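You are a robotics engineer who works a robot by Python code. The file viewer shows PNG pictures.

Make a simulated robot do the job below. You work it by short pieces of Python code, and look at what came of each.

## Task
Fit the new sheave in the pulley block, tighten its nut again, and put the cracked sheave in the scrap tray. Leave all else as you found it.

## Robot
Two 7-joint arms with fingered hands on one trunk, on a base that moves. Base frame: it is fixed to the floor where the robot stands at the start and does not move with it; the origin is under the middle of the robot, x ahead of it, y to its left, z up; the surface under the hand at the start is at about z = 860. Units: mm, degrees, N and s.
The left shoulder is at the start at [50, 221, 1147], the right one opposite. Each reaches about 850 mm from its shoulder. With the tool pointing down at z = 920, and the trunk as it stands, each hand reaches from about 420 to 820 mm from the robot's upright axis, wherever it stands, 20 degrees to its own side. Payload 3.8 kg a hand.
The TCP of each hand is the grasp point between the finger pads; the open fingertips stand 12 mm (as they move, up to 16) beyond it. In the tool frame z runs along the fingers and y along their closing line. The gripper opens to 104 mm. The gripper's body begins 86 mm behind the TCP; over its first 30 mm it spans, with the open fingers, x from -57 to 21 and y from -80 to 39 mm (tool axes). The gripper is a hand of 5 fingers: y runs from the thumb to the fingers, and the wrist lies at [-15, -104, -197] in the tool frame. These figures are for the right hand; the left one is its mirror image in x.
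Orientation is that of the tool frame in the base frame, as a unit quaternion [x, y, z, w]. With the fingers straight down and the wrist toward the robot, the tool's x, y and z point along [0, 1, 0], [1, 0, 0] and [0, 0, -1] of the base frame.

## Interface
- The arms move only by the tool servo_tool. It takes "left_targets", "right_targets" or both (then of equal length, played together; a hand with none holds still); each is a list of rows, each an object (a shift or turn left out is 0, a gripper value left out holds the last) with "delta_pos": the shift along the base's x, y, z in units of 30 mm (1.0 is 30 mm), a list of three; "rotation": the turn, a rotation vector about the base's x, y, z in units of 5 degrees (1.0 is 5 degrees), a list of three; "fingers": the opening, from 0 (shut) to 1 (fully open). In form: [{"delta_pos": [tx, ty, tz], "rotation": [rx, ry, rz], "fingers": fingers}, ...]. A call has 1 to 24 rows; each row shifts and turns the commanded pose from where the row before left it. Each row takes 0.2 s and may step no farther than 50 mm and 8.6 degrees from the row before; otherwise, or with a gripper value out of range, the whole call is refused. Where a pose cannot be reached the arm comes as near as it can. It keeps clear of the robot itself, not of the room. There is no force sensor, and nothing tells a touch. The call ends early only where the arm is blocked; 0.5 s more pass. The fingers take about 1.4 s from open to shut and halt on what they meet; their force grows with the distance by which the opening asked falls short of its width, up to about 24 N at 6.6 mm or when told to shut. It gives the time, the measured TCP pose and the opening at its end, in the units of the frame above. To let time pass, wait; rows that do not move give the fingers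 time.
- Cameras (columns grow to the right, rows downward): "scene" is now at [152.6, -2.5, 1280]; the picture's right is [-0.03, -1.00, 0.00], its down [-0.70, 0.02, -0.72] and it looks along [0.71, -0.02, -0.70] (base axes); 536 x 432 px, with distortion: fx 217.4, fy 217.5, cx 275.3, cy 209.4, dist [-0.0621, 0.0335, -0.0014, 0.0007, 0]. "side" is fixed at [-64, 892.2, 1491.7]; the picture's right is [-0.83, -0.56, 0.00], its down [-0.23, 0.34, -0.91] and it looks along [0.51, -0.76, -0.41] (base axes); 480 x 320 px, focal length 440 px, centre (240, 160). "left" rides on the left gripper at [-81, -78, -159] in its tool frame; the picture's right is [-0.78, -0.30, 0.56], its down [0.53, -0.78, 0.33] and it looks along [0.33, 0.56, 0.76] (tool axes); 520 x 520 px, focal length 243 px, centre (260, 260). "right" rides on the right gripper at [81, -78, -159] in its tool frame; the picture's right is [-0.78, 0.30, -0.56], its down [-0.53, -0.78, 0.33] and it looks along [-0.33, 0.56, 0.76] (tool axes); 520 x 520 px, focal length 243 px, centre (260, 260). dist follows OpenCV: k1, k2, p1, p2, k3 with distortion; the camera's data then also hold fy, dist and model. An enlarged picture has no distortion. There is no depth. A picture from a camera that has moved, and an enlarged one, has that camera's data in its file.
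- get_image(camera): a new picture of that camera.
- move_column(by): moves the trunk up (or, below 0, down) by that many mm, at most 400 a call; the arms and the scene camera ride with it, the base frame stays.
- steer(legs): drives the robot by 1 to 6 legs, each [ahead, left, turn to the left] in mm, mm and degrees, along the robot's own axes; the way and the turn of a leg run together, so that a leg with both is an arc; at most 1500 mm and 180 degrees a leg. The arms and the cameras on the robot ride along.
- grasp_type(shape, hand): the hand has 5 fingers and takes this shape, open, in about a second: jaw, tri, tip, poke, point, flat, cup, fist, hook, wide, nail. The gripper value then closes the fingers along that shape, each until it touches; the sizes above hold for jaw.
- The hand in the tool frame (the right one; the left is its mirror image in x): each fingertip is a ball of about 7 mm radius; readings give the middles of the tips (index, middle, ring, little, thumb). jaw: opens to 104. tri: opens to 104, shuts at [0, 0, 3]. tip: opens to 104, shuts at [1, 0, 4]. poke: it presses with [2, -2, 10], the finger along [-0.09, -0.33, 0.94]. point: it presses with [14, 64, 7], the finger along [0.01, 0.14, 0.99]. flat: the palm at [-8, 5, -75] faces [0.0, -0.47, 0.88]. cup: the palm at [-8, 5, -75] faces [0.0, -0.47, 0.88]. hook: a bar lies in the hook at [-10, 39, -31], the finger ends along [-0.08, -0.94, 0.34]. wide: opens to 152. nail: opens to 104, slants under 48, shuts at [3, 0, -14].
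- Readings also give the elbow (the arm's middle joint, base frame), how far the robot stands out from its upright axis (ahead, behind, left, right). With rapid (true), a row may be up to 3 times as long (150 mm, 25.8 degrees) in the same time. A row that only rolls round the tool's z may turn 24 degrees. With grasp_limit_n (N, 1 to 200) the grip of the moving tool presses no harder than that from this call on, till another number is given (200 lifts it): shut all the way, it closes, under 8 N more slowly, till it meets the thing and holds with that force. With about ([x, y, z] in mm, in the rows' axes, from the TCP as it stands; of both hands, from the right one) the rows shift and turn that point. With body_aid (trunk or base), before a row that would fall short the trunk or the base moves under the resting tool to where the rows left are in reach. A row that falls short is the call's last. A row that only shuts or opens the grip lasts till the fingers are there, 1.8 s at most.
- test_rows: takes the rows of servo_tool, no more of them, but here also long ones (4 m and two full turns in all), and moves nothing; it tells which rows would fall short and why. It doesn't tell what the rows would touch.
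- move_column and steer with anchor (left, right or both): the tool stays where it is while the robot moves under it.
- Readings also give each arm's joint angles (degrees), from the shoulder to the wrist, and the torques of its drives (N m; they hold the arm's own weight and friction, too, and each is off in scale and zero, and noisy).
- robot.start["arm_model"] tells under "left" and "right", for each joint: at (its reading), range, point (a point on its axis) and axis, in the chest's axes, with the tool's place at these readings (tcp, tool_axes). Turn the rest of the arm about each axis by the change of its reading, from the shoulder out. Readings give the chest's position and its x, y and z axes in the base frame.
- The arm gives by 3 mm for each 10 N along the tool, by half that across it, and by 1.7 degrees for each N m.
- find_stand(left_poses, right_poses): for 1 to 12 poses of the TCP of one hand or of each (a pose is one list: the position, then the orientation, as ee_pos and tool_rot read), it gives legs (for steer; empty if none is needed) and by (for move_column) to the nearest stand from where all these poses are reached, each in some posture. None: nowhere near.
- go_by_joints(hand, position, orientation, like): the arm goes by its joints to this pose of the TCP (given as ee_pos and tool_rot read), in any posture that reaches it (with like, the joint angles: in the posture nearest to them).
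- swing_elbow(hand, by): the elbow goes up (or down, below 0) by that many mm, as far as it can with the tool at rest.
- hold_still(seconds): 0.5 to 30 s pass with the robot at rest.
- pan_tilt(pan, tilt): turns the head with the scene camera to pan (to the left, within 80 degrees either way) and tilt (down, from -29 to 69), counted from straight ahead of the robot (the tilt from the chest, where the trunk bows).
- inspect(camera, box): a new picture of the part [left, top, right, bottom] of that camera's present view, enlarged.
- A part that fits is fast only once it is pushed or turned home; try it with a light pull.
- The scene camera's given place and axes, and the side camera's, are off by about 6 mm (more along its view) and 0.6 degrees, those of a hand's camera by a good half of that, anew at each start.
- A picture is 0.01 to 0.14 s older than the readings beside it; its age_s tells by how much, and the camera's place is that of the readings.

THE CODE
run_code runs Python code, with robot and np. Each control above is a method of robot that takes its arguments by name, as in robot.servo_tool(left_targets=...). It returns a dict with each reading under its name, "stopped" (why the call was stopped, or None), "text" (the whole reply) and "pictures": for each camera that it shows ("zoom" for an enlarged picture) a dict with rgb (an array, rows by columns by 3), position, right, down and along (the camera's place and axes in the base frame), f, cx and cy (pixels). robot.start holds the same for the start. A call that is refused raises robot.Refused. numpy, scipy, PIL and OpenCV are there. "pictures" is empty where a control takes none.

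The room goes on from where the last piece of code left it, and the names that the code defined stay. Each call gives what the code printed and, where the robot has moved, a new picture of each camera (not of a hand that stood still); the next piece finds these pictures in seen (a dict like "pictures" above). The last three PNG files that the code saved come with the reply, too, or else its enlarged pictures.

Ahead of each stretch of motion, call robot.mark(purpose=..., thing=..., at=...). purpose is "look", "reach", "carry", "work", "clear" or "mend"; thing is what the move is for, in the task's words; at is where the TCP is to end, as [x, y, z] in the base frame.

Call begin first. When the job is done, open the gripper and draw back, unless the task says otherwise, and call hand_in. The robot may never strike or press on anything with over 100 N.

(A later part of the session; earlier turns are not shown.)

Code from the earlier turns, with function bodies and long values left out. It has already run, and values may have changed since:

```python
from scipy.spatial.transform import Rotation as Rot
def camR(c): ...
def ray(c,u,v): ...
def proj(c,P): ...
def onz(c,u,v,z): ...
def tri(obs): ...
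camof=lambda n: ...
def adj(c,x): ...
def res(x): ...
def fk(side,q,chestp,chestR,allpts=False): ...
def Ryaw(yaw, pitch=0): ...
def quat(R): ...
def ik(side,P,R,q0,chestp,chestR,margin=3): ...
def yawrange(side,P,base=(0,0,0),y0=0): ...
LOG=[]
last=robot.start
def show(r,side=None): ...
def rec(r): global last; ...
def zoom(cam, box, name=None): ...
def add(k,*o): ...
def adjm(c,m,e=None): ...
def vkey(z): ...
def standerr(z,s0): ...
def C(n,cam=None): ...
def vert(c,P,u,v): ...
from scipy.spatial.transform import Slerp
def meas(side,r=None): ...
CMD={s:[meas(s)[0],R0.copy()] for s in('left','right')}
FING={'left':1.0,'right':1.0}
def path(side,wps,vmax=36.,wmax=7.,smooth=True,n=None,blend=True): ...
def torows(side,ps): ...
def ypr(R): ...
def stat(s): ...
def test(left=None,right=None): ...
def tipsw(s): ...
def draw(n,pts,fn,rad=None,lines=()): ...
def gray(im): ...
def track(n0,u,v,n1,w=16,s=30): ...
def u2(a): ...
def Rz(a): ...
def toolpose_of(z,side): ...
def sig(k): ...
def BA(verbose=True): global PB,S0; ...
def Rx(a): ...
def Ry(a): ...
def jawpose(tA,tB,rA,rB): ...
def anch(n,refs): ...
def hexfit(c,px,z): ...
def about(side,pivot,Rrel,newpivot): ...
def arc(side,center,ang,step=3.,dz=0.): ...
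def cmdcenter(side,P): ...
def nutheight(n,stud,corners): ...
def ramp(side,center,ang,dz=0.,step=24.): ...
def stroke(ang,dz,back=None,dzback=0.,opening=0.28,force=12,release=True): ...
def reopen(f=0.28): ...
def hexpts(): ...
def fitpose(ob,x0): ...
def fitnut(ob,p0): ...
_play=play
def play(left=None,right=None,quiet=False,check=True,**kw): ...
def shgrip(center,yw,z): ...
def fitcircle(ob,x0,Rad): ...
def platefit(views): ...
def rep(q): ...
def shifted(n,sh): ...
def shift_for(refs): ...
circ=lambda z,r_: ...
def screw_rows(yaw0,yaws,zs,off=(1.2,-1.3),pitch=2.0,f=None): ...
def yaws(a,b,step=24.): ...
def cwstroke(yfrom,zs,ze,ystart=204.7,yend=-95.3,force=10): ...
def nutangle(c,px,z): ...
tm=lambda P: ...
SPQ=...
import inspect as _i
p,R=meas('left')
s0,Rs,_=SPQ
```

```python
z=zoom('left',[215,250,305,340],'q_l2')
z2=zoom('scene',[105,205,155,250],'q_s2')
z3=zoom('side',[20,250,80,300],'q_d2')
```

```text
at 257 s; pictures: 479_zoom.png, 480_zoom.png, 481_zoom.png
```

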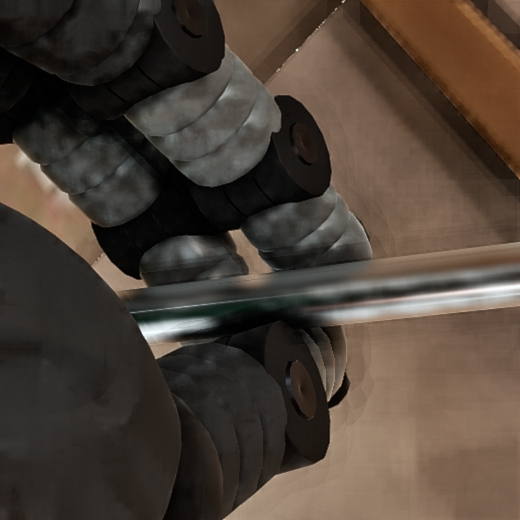

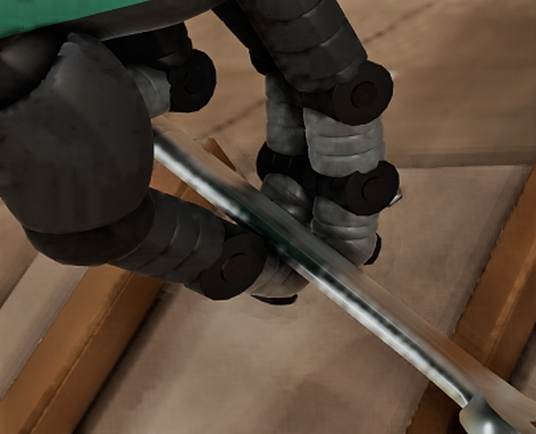

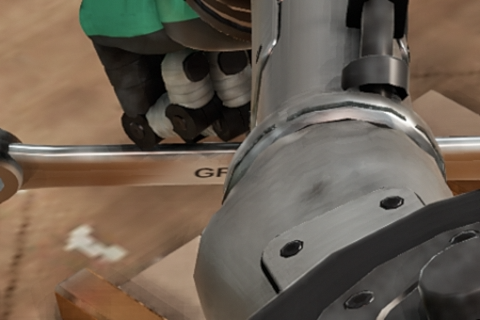

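```python
cl,cs=C('q_l2'),C('q_s2')
p,R=meas('left')
JT={}
for n,(a,b) in dict(iDIP=((303,143),(378,190)),iPIP=((195,12),(366,92)),tIP=((301,388),(236,268))).items():
    Pw,res=tri([(cl,*a),(cs,*b)]); JT[n]=R.T@(Pw-p); print(n,Pw,res,JT[n])
print(tipsw('left'))
s0,Rs,_=SPQ
piv=s0+Rs[:,0]*95
for e in (15,20,25,30):
    sx=np.array([0,1.,0]); sz=np.array([-np.cos(np.radians(e)),0,np.sin(np.radians(e))]); Rt=np.c_[sx,np.cross(sz,sx),sz]
    Rrel=Rt@Rs.T
    pc,Rc=about('left',piv,Rrel,[632,511,897])
    print('e',e,pc,np.degrees(Rot.from_matrix(Rrel).as_rotvec()))
    Rm=Rrel@R; pm=np.array([632,511,897])+Rrel@(p-piv)
    pts=dict(i=np.array(last['left_fingertips'][0]),m=np.array(last['left_fingertips'][1]),t=np.array(last['left_fingertips'][4]),**JT)
    print({k:np.round(pm+Rm@v,1) for k,v in pts.items()})
    test(left=path('left',[(pc,Rc,None)],wmax=5))
print(robot.start['arm_model']['left'])
```

```text
iDIP [646.26 487.07 906.69] [0.0, 0.0] [-14.41  16.22  -8.44]
iPIP [652.9  481.16 933.3 ] [0.6, 0.6] [-18.34  24.5  -34.95]
tIP [615.41 503.01 915.  ] [0.0, 0.0] [ -6.68 -17.53 -17.17]
[[638.56 495.85 894.95]
 [641.2  512.51 896.51]
 [635.46 529.9  964.05]
 [637.43 542.08 968.29]
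 [629.77 505.55 898.04]]
e 15 [623.16 510.19 889.91] [-0.59 42.28 38.39]
{'i': array([628.9, 504.9, 881.6]), 'm': array([621.8, 519.9, 884.7]), 't': array([620.5, 508.3, 891.5]), 'iDIP': array([645.3, 505. , 883.6]), 'iPIP': array([668.7, 510.3, 898.1]), 'tIP': array([624.6, 502.3, 912.6])}
every row is in reach
left fingertips at the last pose, as now bent (base frame): [[628.0, 504.0, 883.0], [621.0, 519.0, 885.0], [649.0, 546.0, 943.0], [646.0, 558.0, 948.0], [619.0, 508.0, 892.0]]
e 20 [622.46 510.19 890.7 ] [ 1.09 47.08 38.6 ]
{'i': array([627.5, 504.9, 881.9]), 'm': array([620.8, 519.9, 885.7]), 't': array([620.1, 508.3, 892.5]), 'iDIP': array([644.1, 505. , 882.5]), 'iPIP': array([668.7, 510.3, 894.9]), 'tIP': array([626. , 502.3, 913.2])}
every row is in reach
left fingertips at the last pose, as now bent (base frame): [[627.0, 503.0, 883.0], [620.0, 519.0, 886.0], [654.0, 546.0, 941.0], [651.0, 557.0, 946.0], [619.0, 507.0, 893.0]]
e 25 [621.84 510.19 891.55] [ 2.79 51.89 38.77]
{'i': array([626.2, 504.9, 882.3]), 'm': array([619.8, 519.9, 886.7]), 't': array([619.7, 508.3, 893.6]), 'iDIP': array([642.8, 505. , 881.5]), 'iPIP': array([668.4, 510.3, 891.7]), 'tIP': array([627.5, 502.3, 913.7])}
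every row is in reach
left fingertips at the last pose, as now bent (base frame): [[626.0, 504.0, 883.0], [619.0, 519.0, 886.0], [657.0, 546.0, 939.0], [655.0, 557.0, 944.0], [619.0, 508.0, 894.0]]
e 30 [621.29 510.19 892.46] [ 4.51 56.69 38.88]
{'i': array([625. , 504.9, 882.9]), 'm': array([619. , 519.9, 887.8]), 't': array([619.5, 508.3, 894.7]), 'iDIP': array([641.4, 505. , 880.6]), 'iPIP': array([667.8, 510.3, 888.6]), 'tIP': array([628.9, 502.3, 914. ])}
every row is in reach
left fingertips at the last pose, as now bent (base frame): [[624.0, 504.0, 884.0], [618.0, 519.0, 888.0], [661.0, 546.0, 937.0], [659.0, 558.0, 942.0], [618.0, 508.0, 895.0]]
{'at': [66.34, 50.68, -25.4, 134.22, 63.04, -115.17, 54.24], 'range': [[-66.0, 170.0], [-23.0, 147.0], [-147.0, 147.0], [2.0, 144.0], [-164.0, 164.0], [-115.0, 115.0], [-172.0, 172.0]], 'point': [[39.7, 152.1, 0.2], [39.7, 221.1, 0.2], [90.6, 288.9, -22.0], [228.9, 439.0, -53.4], [262.6, 372.7, 26.3], [278.8, 208.9, 176.8], [317.7, 208.9, 138.0]], 'axis': [[0.0, -1.0, 0.0], [0.4011, 0.0, 0.916], [-0.5804, -0.7736, 0.2541], [0.4681, -0.5724, -0.6732], [-0.0726, 0.7343, -0.6749], [-0.5727, -0.5847, -0.5746], [-0.7081, -0.0002, 0.7061]], 'slides': [False, False, False, False, False, False, False], 'tcp': [409.9, 194.0, -3.8], 'tool_axes': [[-0.0004, 1.0, -0.0001], [0.9901, 0.0004, 0.1406], [0.1406, 0.0, -0.9901]]}
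at 257 s; pictures: scene, side
```

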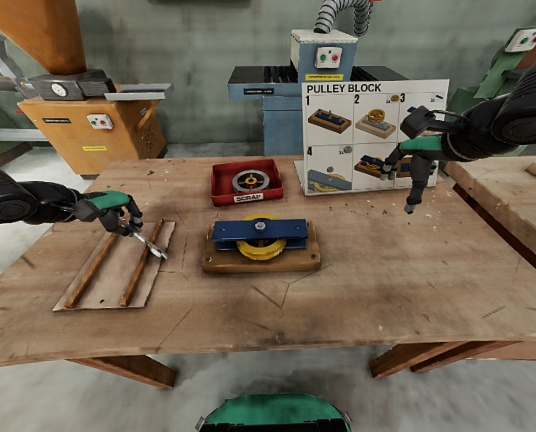

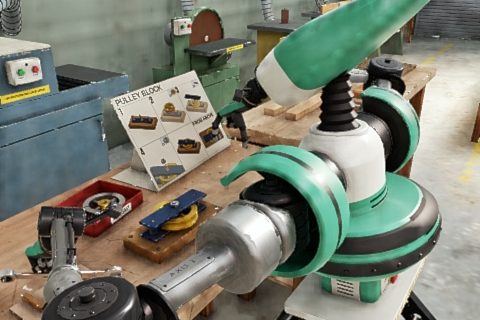

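```python
e=22
sx=np.array([0,1.,0]); sz=np.array([-np.cos(np.radians(e)),0,np.sin(np.radians(e))]); Rt=np.c_[sx,np.cross(sz,sx),sz]
Rrel=Rt@Rs.T
pc,Rc=about('left',piv,Rrel,[632,511,901])
rows=path('left',[(pc,Rc,None)],wmax=5.5)
ST_T=(R.T@(s0-p),R.T@Rs)   # spanner in tool frame
for q,Q,f in rows:
    s=q+Q@ST_T[0]; A_=Q@ST_T[1]
    print(np.round(s,1),np.round(s+A_[:,0]*201,1),np.round(A_[:,2],2))
robot.mark(purpose='mend',thing='spanner',at=list(map(float,pc)))
r=play(left=rows)
z=zoom('left',[215,235,445,365],'q_l')
z2=zoom('scene',[70,185,190,275],'q_s')
z3=zoom('side',[0,235,135,320],'q_d')
```

```text
[581.9 425.5 890.6] [692.  587.9 933.9] [-0.71  0.59 -0.38]
[584.4 423.5 893.1] [689.2 590.9 930.4] [-0.76  0.55 -0.34]
[587.9 421.3 895.9] [685.2 594.5 926.1] [-0.82  0.51 -0.28]
[591.8 419.3 898.4] [680.8 598.  922.2] [-0.86  0.46 -0.22]
[596.1 417.6 900.5] [676.  601.2 918.4] [-0.9   0.41 -0.15]
[600.6 416.3 902.2] [670.7 604.2 915. ] [-0.93  0.35 -0.08]
[605.3 415.3 903.4] [665.1 607.  912. ] [-0.95  0.3  -0.01]
[610.3 414.6 904.2] [659.2 609.5 909.3] [-0.97  0.24  0.06]
[615.4 414.3 904.6] [653.  611.7 906.9] [-0.97  0.18  0.14]
[620.5 414.3 904.5] [646.6 613.6 905. ] [-0.97  0.13  0.21]
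[625.7 414.7 903.9] [640.1 615.2 903.4] [-0.96  0.07  0.28]
[629.8 415.3 903.1] [634.7 616.2 902.5] [-0.94  0.02  0.34]
[632.1 415.7 902.6] [631.7 616.7 902.1] [-0.93 -0.    0.37]
left t 260.6 pos [622.  510.4 894.9] err [-0.21  0.21 -0.14] ypr [30.53 46.7   8.9 ] rerr [0.01 0.31 0.17] w 2.2
   q [97.6, 59.0, -96.0, 84.0, 94.0, -94.7, 49.5] tq [9.21, -0.63, 7.54, -0.71, 0.22, -0.46, -0.13] elb [383.5, 642.5, 1141.7]
   tips [[-8.2, 4.8, 3.7], [8.9, 4.8, 1.7], [24.6, -4.2, -65.9], [36.9, -5.3, -70.1], [-0.1, -2.8, 2.0]]
at 261 s; pictures: scene, left, side, 489_zoom.png, 490_zoom.png, 491_zoom.png
```

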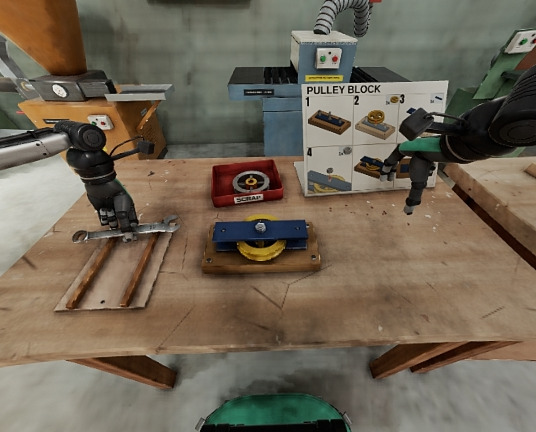

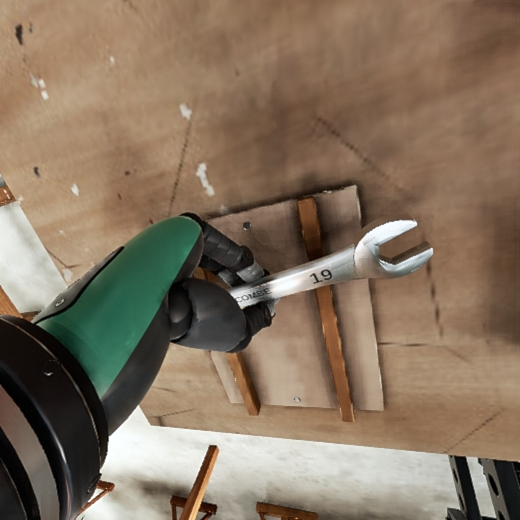

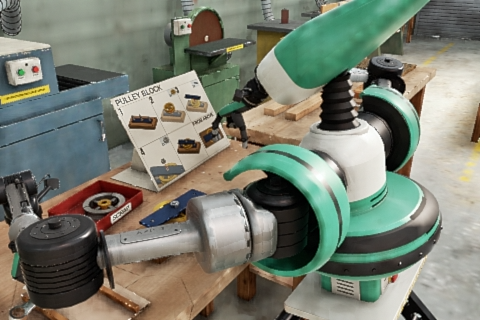

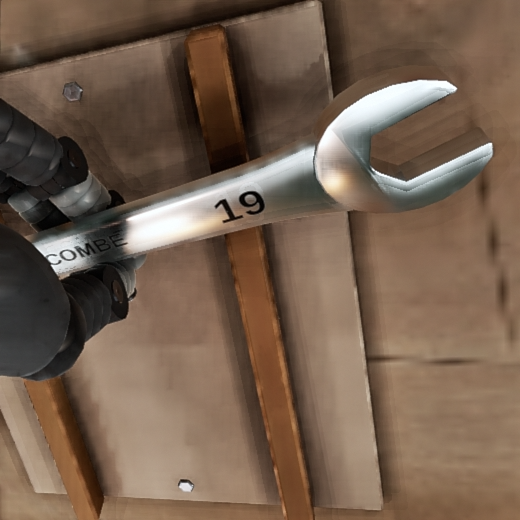

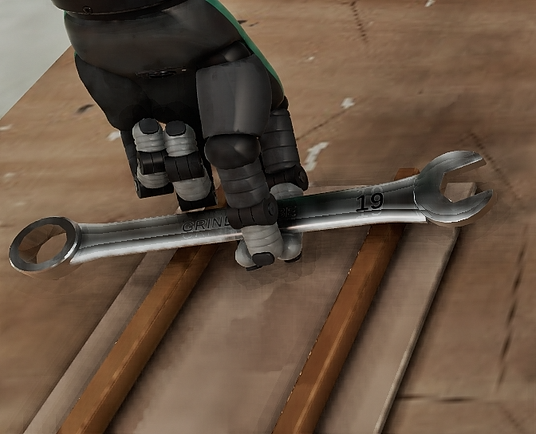

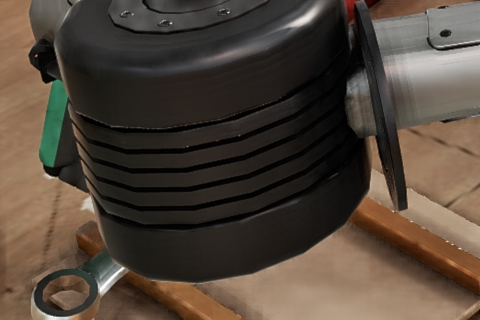

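```python
cl,cs,cd=C('q_l'),C('q_s'),C('q_d')
o={}
o['tA']=tri([(cl,456,90),(cs,484,158)])
o['tB']=tri([(cl,492,143),(cs,492,191)])
o['19']=tri([(cl,240,206),(cs,370,203)])
o['ring']=tri([(cs,43,245),(cd,65,294)])
for k,v in o.items(): print(k,v)
d=o['ring'][0]-o['19'][0]; print(np.degrees(np.arctan2(d[1],d[0])),np.degrees(np.arcsin(d[2]/np.linalg.norm(d))),np.linalg.norm(d))
print(tipsw('left'))
z=zoom('left',[375,205,445,285],'q_l3')
z2=zoom('scene',[150,205,190,240],'q_s3')
z2=zoom('scene',[105,215,150,250],'q_s4')
```

```text
tA (array([672.58, 408.18, 906.29]), [0.7, 0.7])
tB (array([654.41, 399.68, 899.25]), [0.4, 0.4])
19 (array([645.77, 462.71, 900.97]), [0.1, 0.1])
ring (array([616.68, 615.43, 907.16]), [0.3, 0.3])
100.784200791897 2.281318272698007 155.58303121411305
[[625.57 503.77 888.03]
 [620.05 519.76 891.2 ]
 [655.55 546.57 945.21]
 [652.86 558.33 950.17]
 [618.99 508.87 895.57]]
at 261 s; pictures: 493_zoom.png, 494_zoom.png, 495_zoom.png
```

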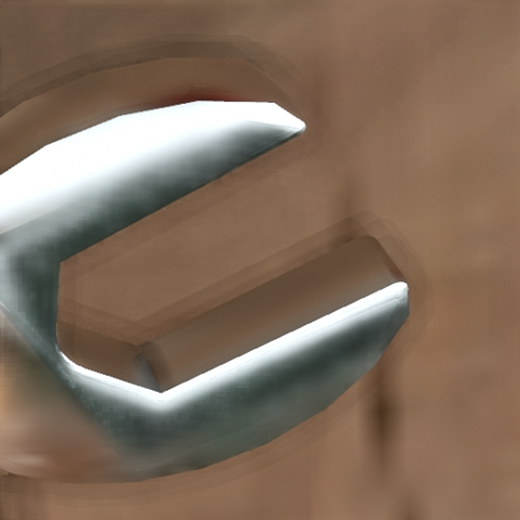

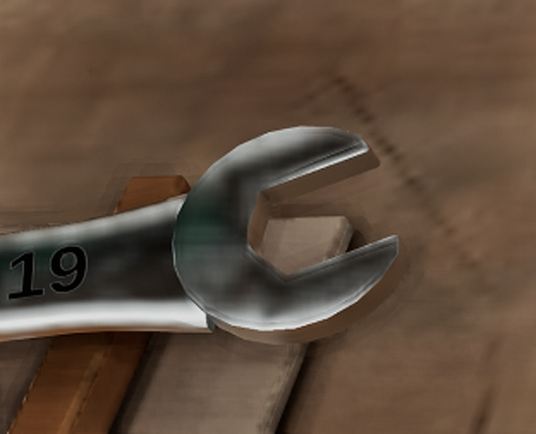

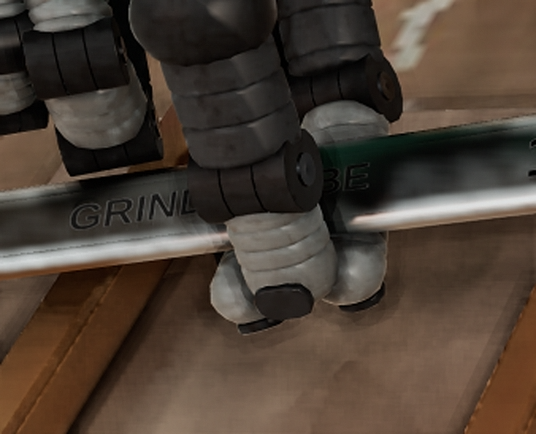

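```python
p,R=meas('left')
sx=d/np.linalg.norm(d); w_=o['tB'][0]-o['tA'][0]; sy=w_-sx*(w_@sx); sy/=np.linalg.norm(sy); sz=np.cross(sx,sy)
mid=o['19'][0]+sx*49-2.5*sz
print('mid',mid,'normal',sz)
A_t=R.T@np.c_[sx,sy,sz]; m_t=R.T@(mid-p); print(A_t,m_t)
def Ft(f): 
    w=f*104
    return np.array([0.3,4.8,2.7]) if w<=0 else np.array([0.3,max(4.8,6.3+w/2),3.9])
R1=Rz(-7)@CMD['left'][1]; R3=Ryaw(0.5)
sl=Slerp([0,1],Rot.from_matrix([R1,R3]))
F1=np.array([625.,511.,879.0])
rows=path('left',[(F1-R1@Ft(0),R1,None)],n=4)
for u,f,Fx,Fz in [(0.06,0.0,625.3,878.7),(0.16,0.05,626,878.5),(0.27,0.10,626.5,878.3),(0.38,0.15,627,878),(0.49,0.20,628,878),(0.60,0.25,630,878),(0.71,0.30,635,878),(0.82,0.34,644,878.7),(0.92,0.38,654,880),(1.0,0.42,662.5,881.3)]:
    Q=sl(u).as_matrix(); rows.append((np.array([Fx,511,Fz])-Q@Ft(f),Q,f))
for q,Q,f in rows:
    A_=Q@A_t; m=q+Q@(m_t+Ft(f)-Ft(0))
    it=q+Q@(Ft(f)+[-8.5,0,0]); mt=q+Q@(Ft(f)+[8.5,0,0]); th=q+Q@(Ft(f)*[0,-1,0.7])
    print(np.round(q,1),f,'mid',np.round(m,1),'head %.0f pitch %.0f tilt %.0f'%(np.degrees(np.arctan2(A_[1,0],A_[0,0])),np.degrees(np.arcsin(A_[2,0])),np.degrees(np.arccos(A_[2,2]))),'tips z',round(it[2],1),round(mt[2],1),'thumb',np.round(th,0))
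test(left=rows)
```

```text
mid [637.4  511.06 900.56] normal [-0.32 -0.1   0.94]
[[ 0.97  0.19  0.14]
 [ 0.2  -0.36 -0.91]
 [-0.12  0.91 -0.39]] [ -5.04   5.21 -14.74]
[622.5 510.1 893.4] 0.0 mid [637.9 510.5 899.1] head 100 pitch 2 tilt 20 tips z 887.2 889.0 thumb [618. 508. 896.]
[623.1 510.  889.7] 0.0 mid [638.5 509.7 895.4] head 97 pitch 2 tilt 20 tips z 883.5 885.3 thumb [619. 508. 892.]
[623.7 509.9 886. ] 0.0 mid [639.1 508.9 891.7] head 95 pitch 2 tilt 20 tips z 879.8 881.5 thumb [619. 508. 888.]
[624.  509.8 884.3] 0.0 mid [639.3 508.5 890. ] head 94 pitch 2 tilt 20 tips z 878.1 879.9 thumb [620. 508. 886.]
[624.  509.8 883.9] 0.0 mid [639.  508.3 890.4] head 93 pitch 2 tilt 23 tips z 877.9 879.5 thumb [619. 508. 886.]
[622.  509.  887.1] 0.05 mid [638.6 507.8 891.3] head 91 pitch 2 tilt 27 tips z 877.9 879.1 thumb [614. 507. 891.]
[619.6 508.6 888. ] 0.1 mid [637.8 507.4 892.2] head 89 pitch 2 tilt 33 tips z 877.8 878.8 thumb [609. 506. 892.]
[616.9 508.3 888.3] 0.15 mid [636.8 507.  892.8] head 88 pitch 3 tilt 38 tips z 877.7 878.3 thumb [604. 505. 893.]
[614.6 508.2 888.4] 0.2 mid [636.3 506.6 893.6] head 86 pitch 3 tilt 43 tips z 877.8 878.2 thumb [598. 505. 893.]
[613.2 508.3 887.9] 0.25 mid [636.7 506.3 894.3] head 84 pitch 4 tilt 48 tips z 877.9 878.1 thumb [594. 506. 892.]
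[614.8 508.6 887. ] 0.3 mid [640.  506.  894.8] head 83 pitch 4 tilt 53 tips z 878.0 878.0 thumb [593. 506. 890.]
[620.9 509.2 886.1] 0.34 mid [647.3 505.9 895.9] head 81 pitch 5 tilt 58 tips z 878.7 878.7 thumb [597. 508. 887.]
[628.3 509.8 885.6] 0.38 mid [655.7 505.7 897.4] head 80 pitch 6 tilt 63 tips z 880.0 880.0 thumb [602. 509. 885.]
[634.4 510.5 885.2] 0.42 mid [663.  505.7 898.7] head 79 pitch 7 tilt 67 tips z 881.3 881.3 thumb [606. 510. 882.]
every row is in reach
left fingertips at the last pose, as now bent (base frame): [[639.0, 502.0, 881.0], [639.0, 519.0, 882.0], [630.0, 535.0, 950.0], [629.0, 547.0, 954.0], [631.0, 510.0, 883.0]]
at 261 s; pictures: scene, side
```

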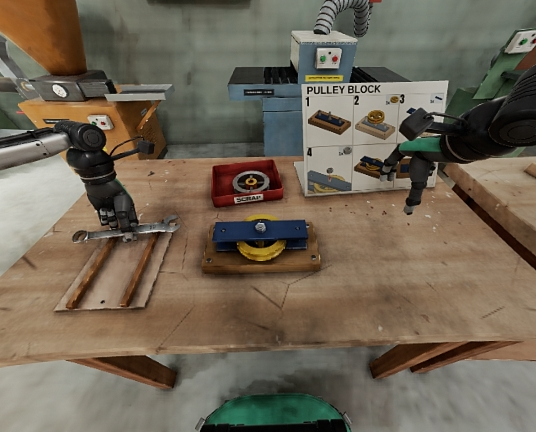

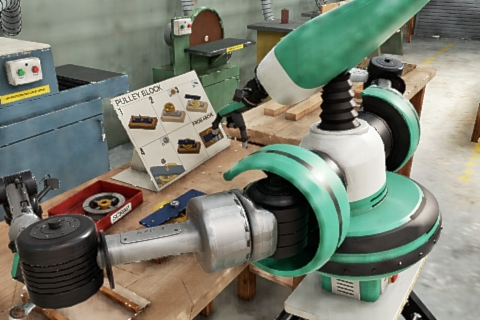

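```python
R1=Rz(-4)@CMD['left'][1]; R3=Ryaw(3)
sl=Slerp([0,1],Rot.from_matrix([R1,R3]))
F1=np.array([625.,512.,878.7])
rows=path('left',[(F1-R1@Ft(0),R1,None)],n=3)
for u,f,Fx,Fz in [(0.08,0.05,625.5,878.5),(0.18,0.10,626,878.3),(0.29,0.15,626.5,878.0),(0.40,0.20,627.5,877.8),(0.50,0.25,629.5,877.8),(0.58,0.30,633,877.8)]:
    Q=sl(u).as_matrix(); rows.append((np.array([Fx,512,Fz])-Q@Ft(f),Q,f))
robot.mark(purpose='mend',thing='spanner',at=list(map(float,rows[-1][0])))
r=play(left=rows)
print(tipsw('left'))
z=zoom('left',[215,215,445,365],'q_l')
z2=zoom('scene',[60,195,190,275],'q_s')
```

```text
left t 262.9 pos [615.1 507.9 889.7] err [ 0.96 -0.09  0.81] ypr [10.74 19.82  0.64] rerr [-0.18 -0.04 -0.13] w 33.1
   q [96.1, 77.0, -94.0, 113.5, 73.7, -73.8, 49.6] tq [6.3, -0.11, 7.46, -0.35, -0.23, 0.37, -0.19] elb [301.9, 684.8, 1141.5]
   tips [[-9.7, 24.9, 4.2], [9.3, 27.1, 4.5], [25.0, -6.9, -56.0], [36.4, -8.5, -63.7], [0.0, -22.8, 2.7]]
[[638.48 502.51 877.2 ]
 [636.94 521.56 876.38]
 [622.93 534.19 944.98]
 [621.95 545.52 952.89]
 [593.12 503.76 894.89]]
at 263 s; pictures: scene, left, side, 500_zoom.png, 501_zoom.png
```

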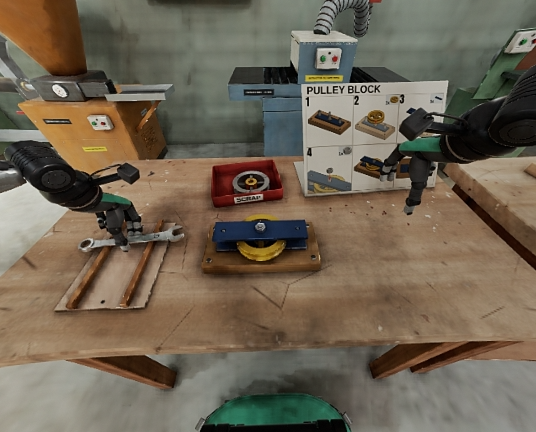

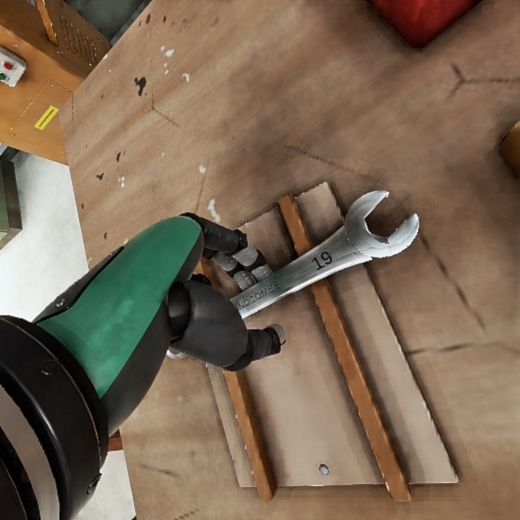

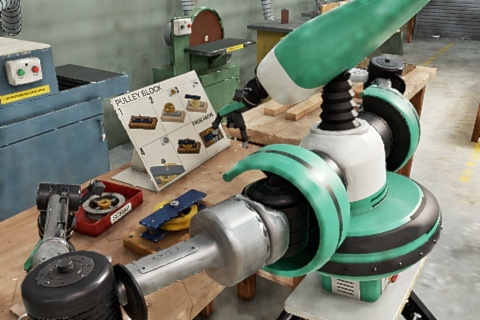

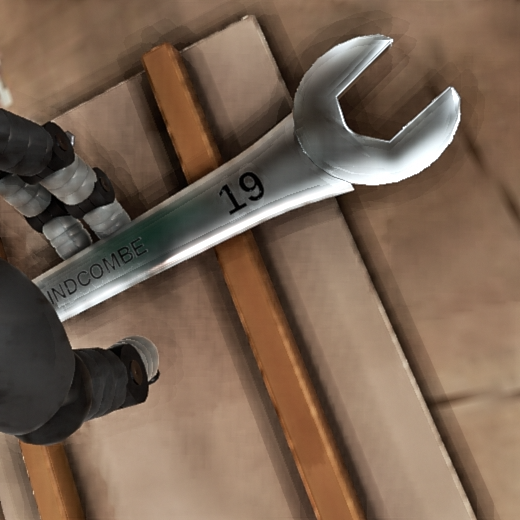

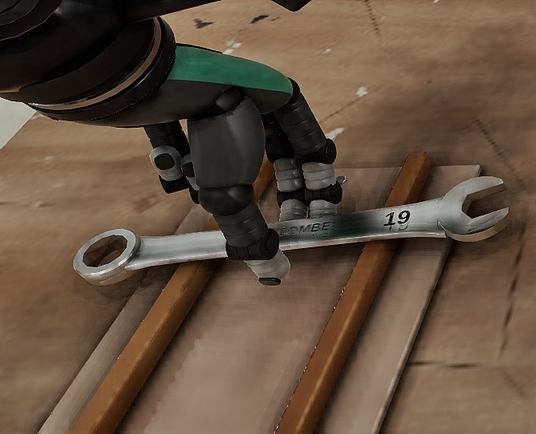

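```python
cl,cs=C('q_l'),C('q_s')
o={}
o['tA']=tri([(cl,392,40),(cs,503,181)])
o['tB']=tri([(cl,452,87),(cs,509,208)])
o['rA']=tri([(cl,338,97),(cs,468,196)])
o['rB']=tri([(cl,389,141),(cs,473,218)])
o['19']=tri([(cl,242,193),(cs,397,218)])
for k,v in o.items(): print(k,v)
print('ring',onz(cs,105,250,889),onz(cs,105,250,887))
z=zoom('left',[335,180,425,270],'q_l3')
z2=zoom('scene',[155,215,195,250],'q_s3')
z2=zoom('scene',[70,225,110,260],'q_s4')
```

```text
tA (array([656.17, 398.37, 890.05]), [0.5, 0.5])
tB (array([637.47, 390.17, 887.19]), [0.9, 0.9])
rA (array([647.51, 417.26, 887.25]), [1.0, 1.0])
rB (array([630.18, 409.48, 887.04]), [0.5, 0.5])
19 (array([631.52, 453.85, 887.  ]), [0.8, 0.8])
ring [610.96 609.7  889.  ] [612.51 611.86 887.  ]
at 263 s; pictures: 503_zoom.png, 504_zoom.png, 505_zoom.png
```

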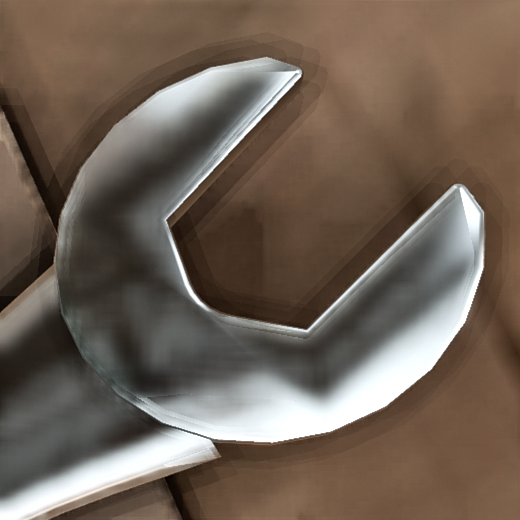

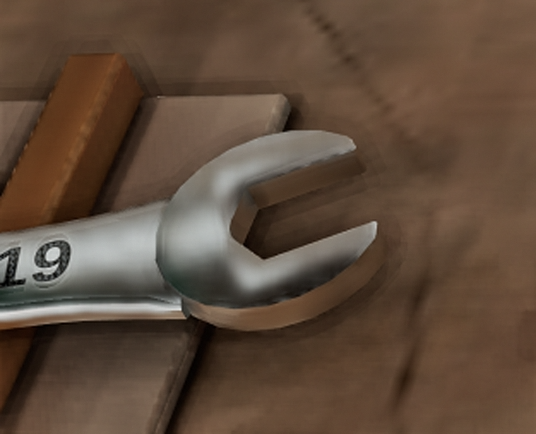

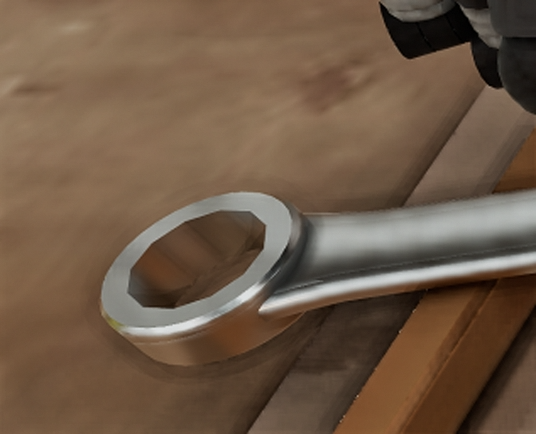

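```python
seat,ax,w1,w2=jawpose(*[o[k][0] for k in('tA','tB','rA','rB')]); print(seat,ax,w1,w2)
hd=98.5
G=np.array([*(seat[:2]+97*np.array([np.cos(np.radians(hd)),np.sin(np.radians(hd))])),884.8]); print(G)
rows=path('left',[(G,Ryaw(hd-90),0.34)],wmax=6)
rows=[(q,Q,0.34) for q,Q,f in rows]
robot.mark(purpose='reach',thing='spanner',at=list(map(float,G)))
r=play(left=rows)
print(tipsw('left'))
z=zoom('left',[215,215,445,365],'q_l')
z2=zoom('scene',[60,195,190,275],'q_s')
z=zoom('left',[225,255,325,355],'q_l2')
```

```text
[640.96 408.31 887.53] 112.63621970027647 20.621228762757905 18.99585708195704
[626.62 504.24 884.8 ]
left t 264.7 pos [627.3 504.5 883.2] err [ 0.68  0.26 -1.6 ] ypr [ 8.19  0.09 -0.08] rerr [-0.09  0.07 -0.31] w 33.1
   q [91.5, 85.5, -95.4, 126.2, 50.3, -59.1, 61.2] tq [4.75, 1.46, 6.78, 0.48, -0.76, 0.66, -0.14] elb [259.9, 694.7, 1138.4]
   tips [[-9.1, 23.0, 3.6], [8.8, 24.4, 4.3], [25.0, -6.9, -56.0], [36.4, -8.0, -62.3], [-0.1, -25.8, 3.4]]
[[651.36 498.76 879.58]
 [650.19 516.68 878.85]
 [616.98 528.35 939.18]
 [614.28 539.48 945.46]
 [601.77 500.72 879.84]]
at 265 s; pictures: scene, left, side, 508_zoom.png, 509_zoom.png, 510_zoom.png
```

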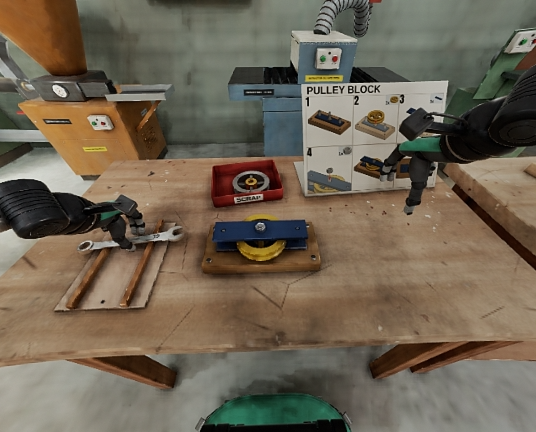

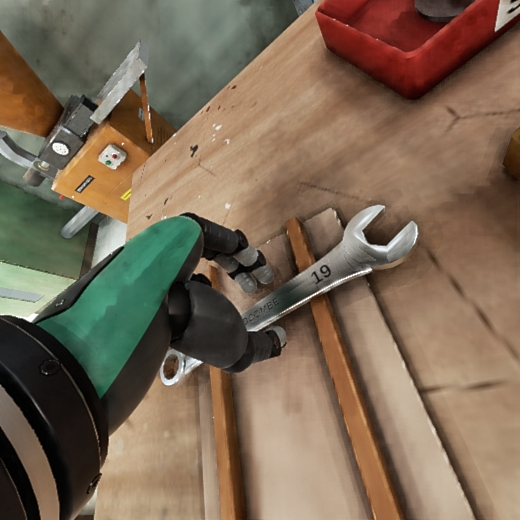

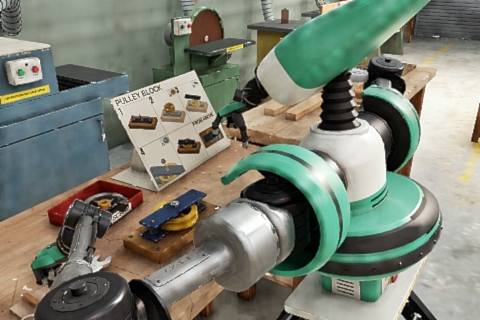

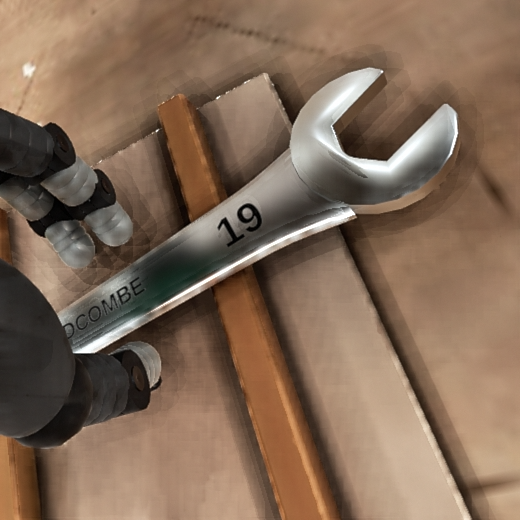

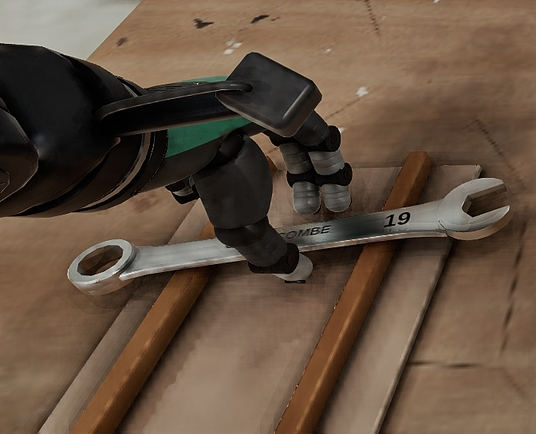

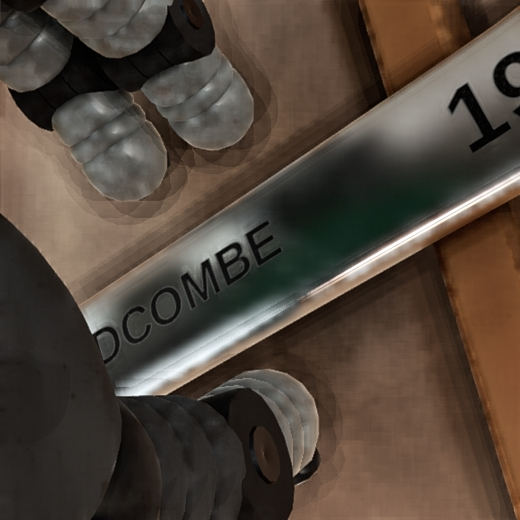

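```python
z2=zoom('scene',[118,225,163,261],'q_s2')
z=zoom('left',[335,190,425,280],'q_l3')
z2=zoom('scene',[155,215,195,250],'q_s3')
```

```text
at 265 s; pictures: 512_zoom.png, 513_zoom.png, 514_zoom.png
```

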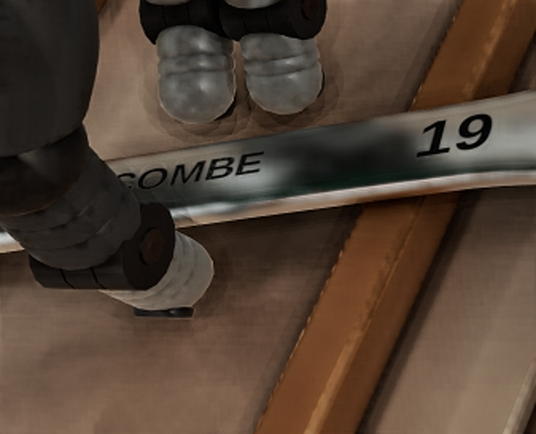

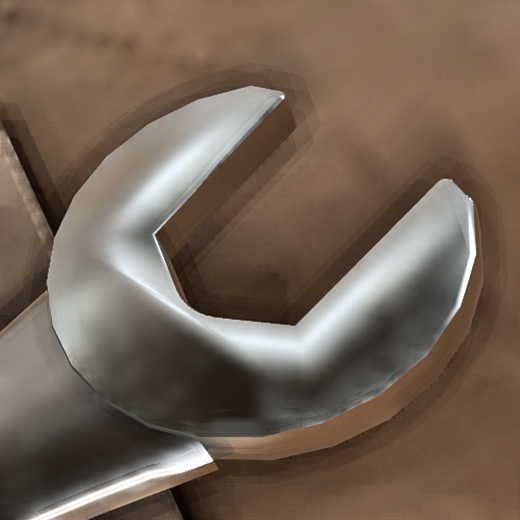

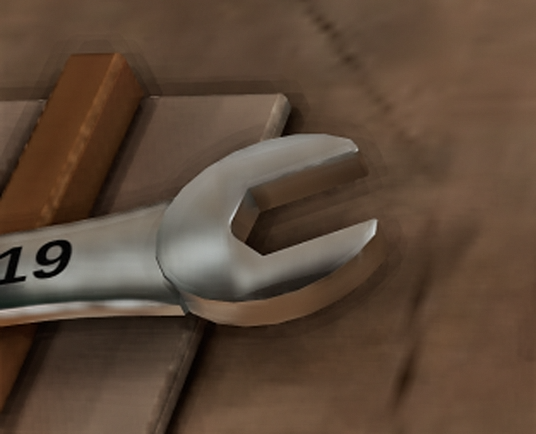

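```python
cl,cs=C('q_l2'),C('q_s2')
o={}
o['idx']=tri([(cl,213,107),(cs,285,78)])
o['mid']=tri([(cl,124,158),(cs,196,86)])
o['th']=tri([(cl,272,416),(cs,172,270)])
o['Etop']=tri([(cl,271,220),(cs,264,153)])
o['Ebot']=tri([(cl,283,250),(cs,257,171)])
o['Mbl']=tri([(cl,195,307),(cs,169,183)])
o['1bot']=tri([(cl,471,151),(cs,416,156)])
o['tIP']=tri([(cl,266,453),(cs,153,246)])
cl,cs=C('q_l3'),C('q_s3')
o['tA']=tri([(cl,284,97),(cs,358,150)])
o['tB']=tri([(cl,444,179),(cs,375,219)])
o['rA']=tri([(cl,155,234),(cs,247,189)])
o['rB']=tri([(cl,296,325),(cs,264,255)])
for k,v in o.items(): print(k,v)
seat,ax,w1,w2=jawpose(*[o[k][0] for k in('tA','tB','rA','rB')]); print(seat,ax,w1,w2)
rg=onz(C('q_s'),101,260,888.5); print(rg, np.linalg.norm(rg-seat),np.degrees(np.arctan2(*(rg-seat)[1::-1])))
dd=o['Mbl'][0]-o['1bot'][0]; print(np.degrees(np.arctan2(dd[1],dd[0])))
print(tipsw('left')[[0,1,4]])
```

```text
idx (array([650.71, 498.6 , 882.37]), [0.6, 0.6])
mid (array([650.21, 517.85, 880.75]), [0.5, 0.5])
th (array([602.21, 500.98, 880.91]), [0.8, 0.8])
Etop (array([627.59, 491.55, 885.89]), [0.7, 0.7])
Ebot (array([622.35, 490.43, 886.6 ]), [0.7, 0.7])
Mbl (array([619.16, 506.34, 887.17]), [0.8, 0.8])
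1bot (array([624.99, 459.35, 887.29]), [0.7, 0.7])
tIP (array([593.47, 492.16, 900.38]), [0.4, 0.4])
tA (array([656.07, 398.98, 888.51]), [0.5, 0.5])
tB (array([637.93, 390.34, 889.1 ]), [0.8, 0.8])
rA (array([646.65, 417.51, 888.8 ]), [0.9, 0.9])
rB (array([629.51, 409.01, 889.02]), [0.7, 0.7])
[640.45 408.3  888.88] 115.61241103222726 20.100484973188 19.133927103123348
[604.25 608.38 888.5 ] 203.33614011958525 100.25735714450164
97.06691511543715
[[651.36 498.76 879.58]
 [650.19 516.68 878.85]
 [601.77 500.72 879.84]]
at 265 s; pictures: none, as the robot has not moved
```

```python
G2=CMD['left'][0]+[-3.2,-0.9,1.5]
robot.mark(purpose='reach',thing='spanner',at=list(map(float,G2)))
r=play(left=[(G2,Ryaw(10.5),0.34)])
print(tipsw('left')[[0,1,4]])
```

```text
left t 265.1 pos [623.5 504.3 886.5] err [0.08 0.96 0.2 ] ypr [10.23  0.01 -0.16] rerr [-0.16 -0.01 -0.27] w 33.1
   q [91.5, 85.4, -95.2, 127.2, 49.4, -60.8, 63.9] tq [4.77, 1.2, 7.02, 0.27, -0.79, 0.38, -0.14] elb [259.9, 694.7, 1138.4]
   tips [[-9.1, 23.0, 3.6], [8.8, 24.4, 4.3], [25.0, -6.9, -56.0], [36.4, -8.0, -62.3], [-0.1, -25.8, 3.4]]
[[647.75 499.42 882.92]
 [645.95 517.28 882.17]
 [598.13 499.61 883.11]]
at 265 s; pictures: scene, left, side
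```

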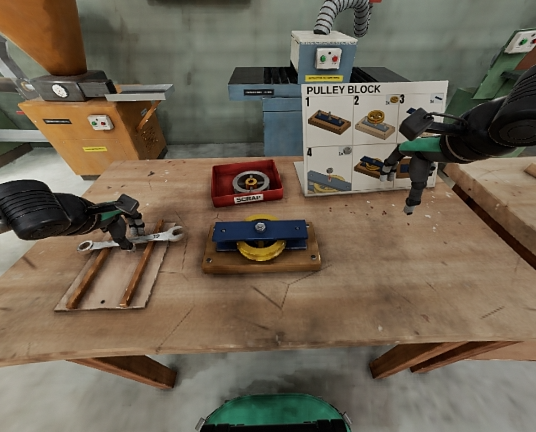

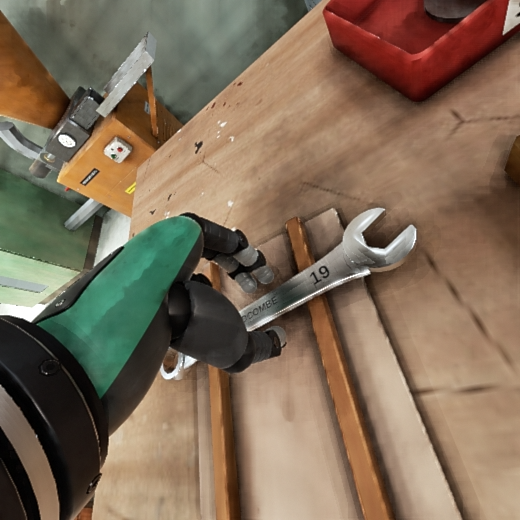

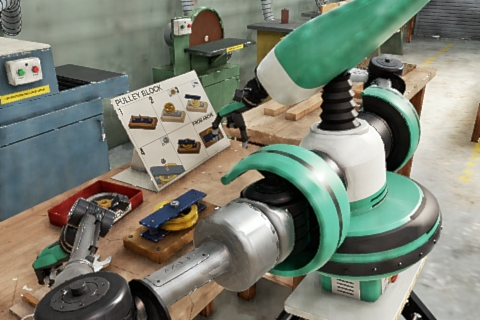

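```python
z=zoom('left',[225,255,325,355],'q_l4')
z2=zoom('scene',[118,225,163,261],'q_s4')
```

```text
at 265 s; pictures: 518_zoom.png, 519_zoom.png
```

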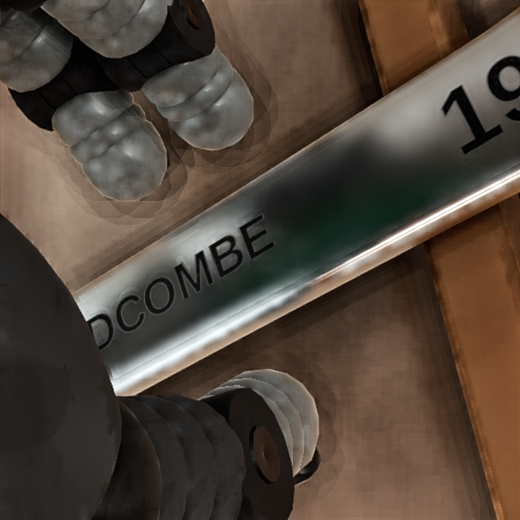

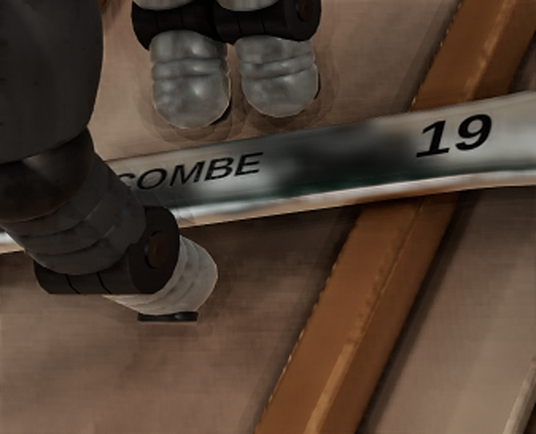

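```python
cl,cs=C('q_l4'),C('q_s4')
o2={}
o2['idx']=tri([(cl,213,107),(cs,280,81)])
o2['mid']=tri([(cl,124,158),(cs,191,90)])
o2['th']=tri([(cl,272,416),(cs,175,274)])
o2['Etop']=tri([(cl,263,215),(cs,264,153)])
o2['Ebot']=tri([(cl,275,246),(cs,257,171)])
o2['Mbl']=tri([(cl,187,298),(cs,169,183)])
o2['1bot']=tri([(cl,461,153),(cs,416,156)])
o2['tIP']=tri([(cl,266,453),(cs,157,249)])
for k,v in o2.items(): print(k,v,v[0]-o[k][0])
```

```text
idx (array([650.93, 500.02, 881.24]), [0.6, 0.6]) [ 0.22  1.43 -1.13]
mid (array([649.36, 518.7 , 880.48]), [0.3, 0.3]) [-0.85  0.85 -0.27]
th (array([601.58, 500.23, 880.48]), [0.8, 0.8]) [-0.63 -0.75 -0.43]
Etop (array([629.78, 493.82, 883.1 ]), [0.5, 0.5]) [ 2.19  2.27 -2.79]
Ebot (array([624.  , 492.18, 884.47]), [0.5, 0.5]) [ 1.65  1.75 -2.13]
Mbl (array([620.93, 508.28, 884.95]), [0.5, 0.5]) [ 1.76  1.95 -2.22]
1bot (array([627.24, 461.26, 884.46]), [0.6, 0.6]) [ 2.26  1.9  -2.83]
tIP (array([592.99, 491.11, 900.15]), [0.4, 0.4]) [-0.49 -1.05 -0.23]
at 265 s; pictures: none, as the robot has not moved
```

```python
q,Q=CMD['left']
robot.mark(purpose='reach',thing='spanner',at=list(map(float,q)))
r=play(left=[(q,Q,0.0),(q,Q,0.0)],grasp_limit_n=9)
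print(tipsw('left')[[0,1,4]])
z=zoom('left',[225,255,325,355],'q_l5')
z2=zoom('scene',[118,225,163,261],'q_s5')
z=zoom('left',[335,190,425,280],'q_l6')
```

```text
left t 266.6 pos [623.8 504.7 886.9] err [0.38 1.36 0.6 ] ypr [10.23  0.09 -0.07] rerr [-0.09  0.07 -0.27] w 13.3
   q [91.5, 85.4, -95.2, 127.1, 49.6, -60.9, 63.8] tq [4.86, 0.88, 6.93, 0.21, -0.8, 0.67, -0.14] elb [260.6, 694.9, 1138.2]
   tips [[-9.4, 12.3, 3.3], [8.3, 13.7, 4.0], [25.5, -7.1, -59.1], [36.7, -8.1, -64.2], [-0.6, -17.0, 2.9]]
[[637.57 497.63 883.59]
 [635.8  515.29 882.87]
 [607.17 501.09 884.03]]
at 267 s; pictures: scene, left, side, 522_zoom.png, 523_zoom.png, 524_zoom.png
```

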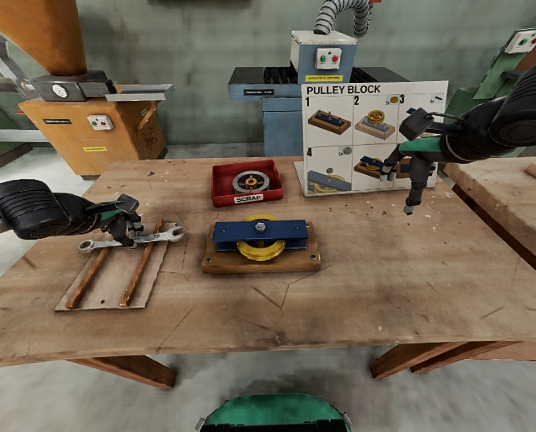

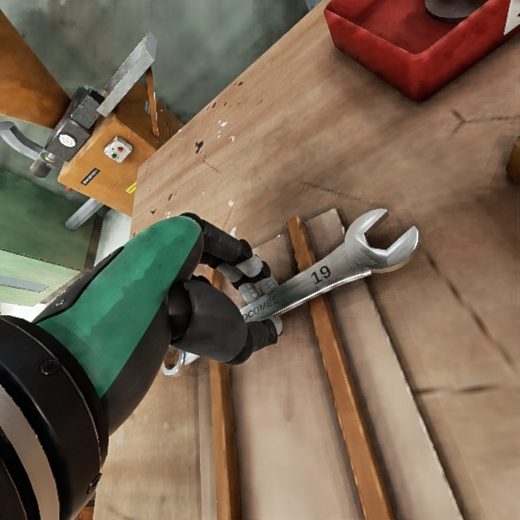

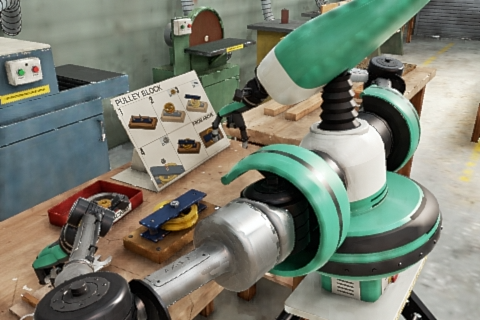

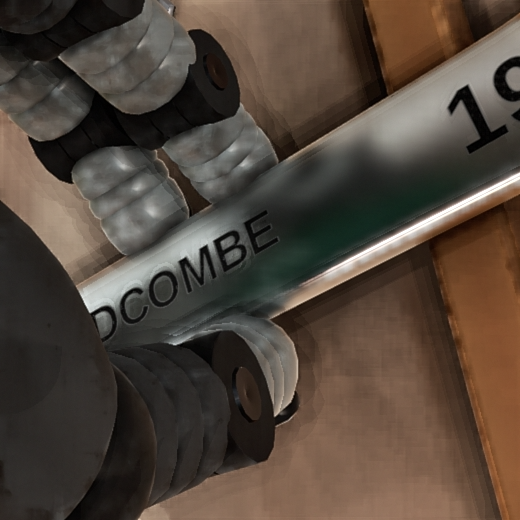

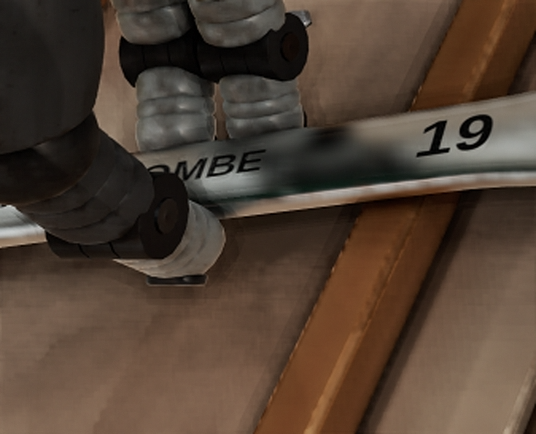

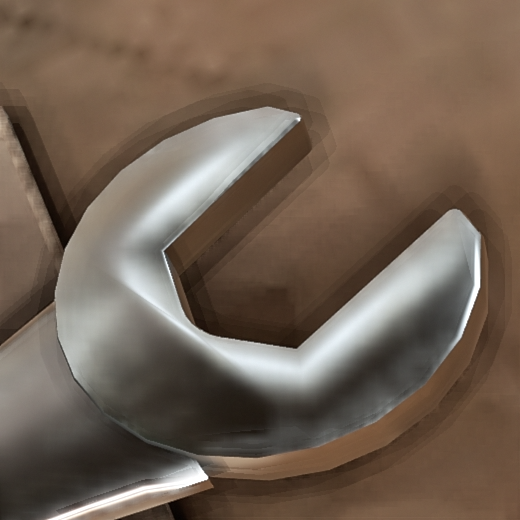

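```python
q,Q=CMD['left']
robot.mark(purpose='carry',thing='spanner',at=list(map(float,q+[0,0,11])))
r=play(left=[(q+[0,0,4],Q,0.0),(q+[0,0,11],Q,0.0)])
z=zoom('left',[225,255,325,355],'q_l7')
z=zoom('left',[335,190,425,280],'q_l8')
z2=zoom('scene',[60,195,200,275],'q_s7')
```

```text
left t 267.5 pos [623.7 502.  896. ] err [ 0.28 -1.34 -1.3 ] ypr [10.23  0.09 -0.07] rerr [-0.09  0.07 -0.27] w 13.2
   q [92.3, 85.7, -94.0, 127.6, 51.2, -62.2, 62.8] tq [5.68, 0.35, 7.7, 0.0, -0.77, 0.55, -0.16] elb [258.6, 695.2, 1140.5]
   tips [[-9.4, 12.3, 3.3], [8.3, 14.0, 3.7], [25.2, -5.4, -64.4], [35.6, -6.1, -69.6], [0.9, -16.8, 2.7]]
at 268 s; pictures: scene, left, side, 528_zoom.png, 529_zoom.png, 530_zoom.png
```

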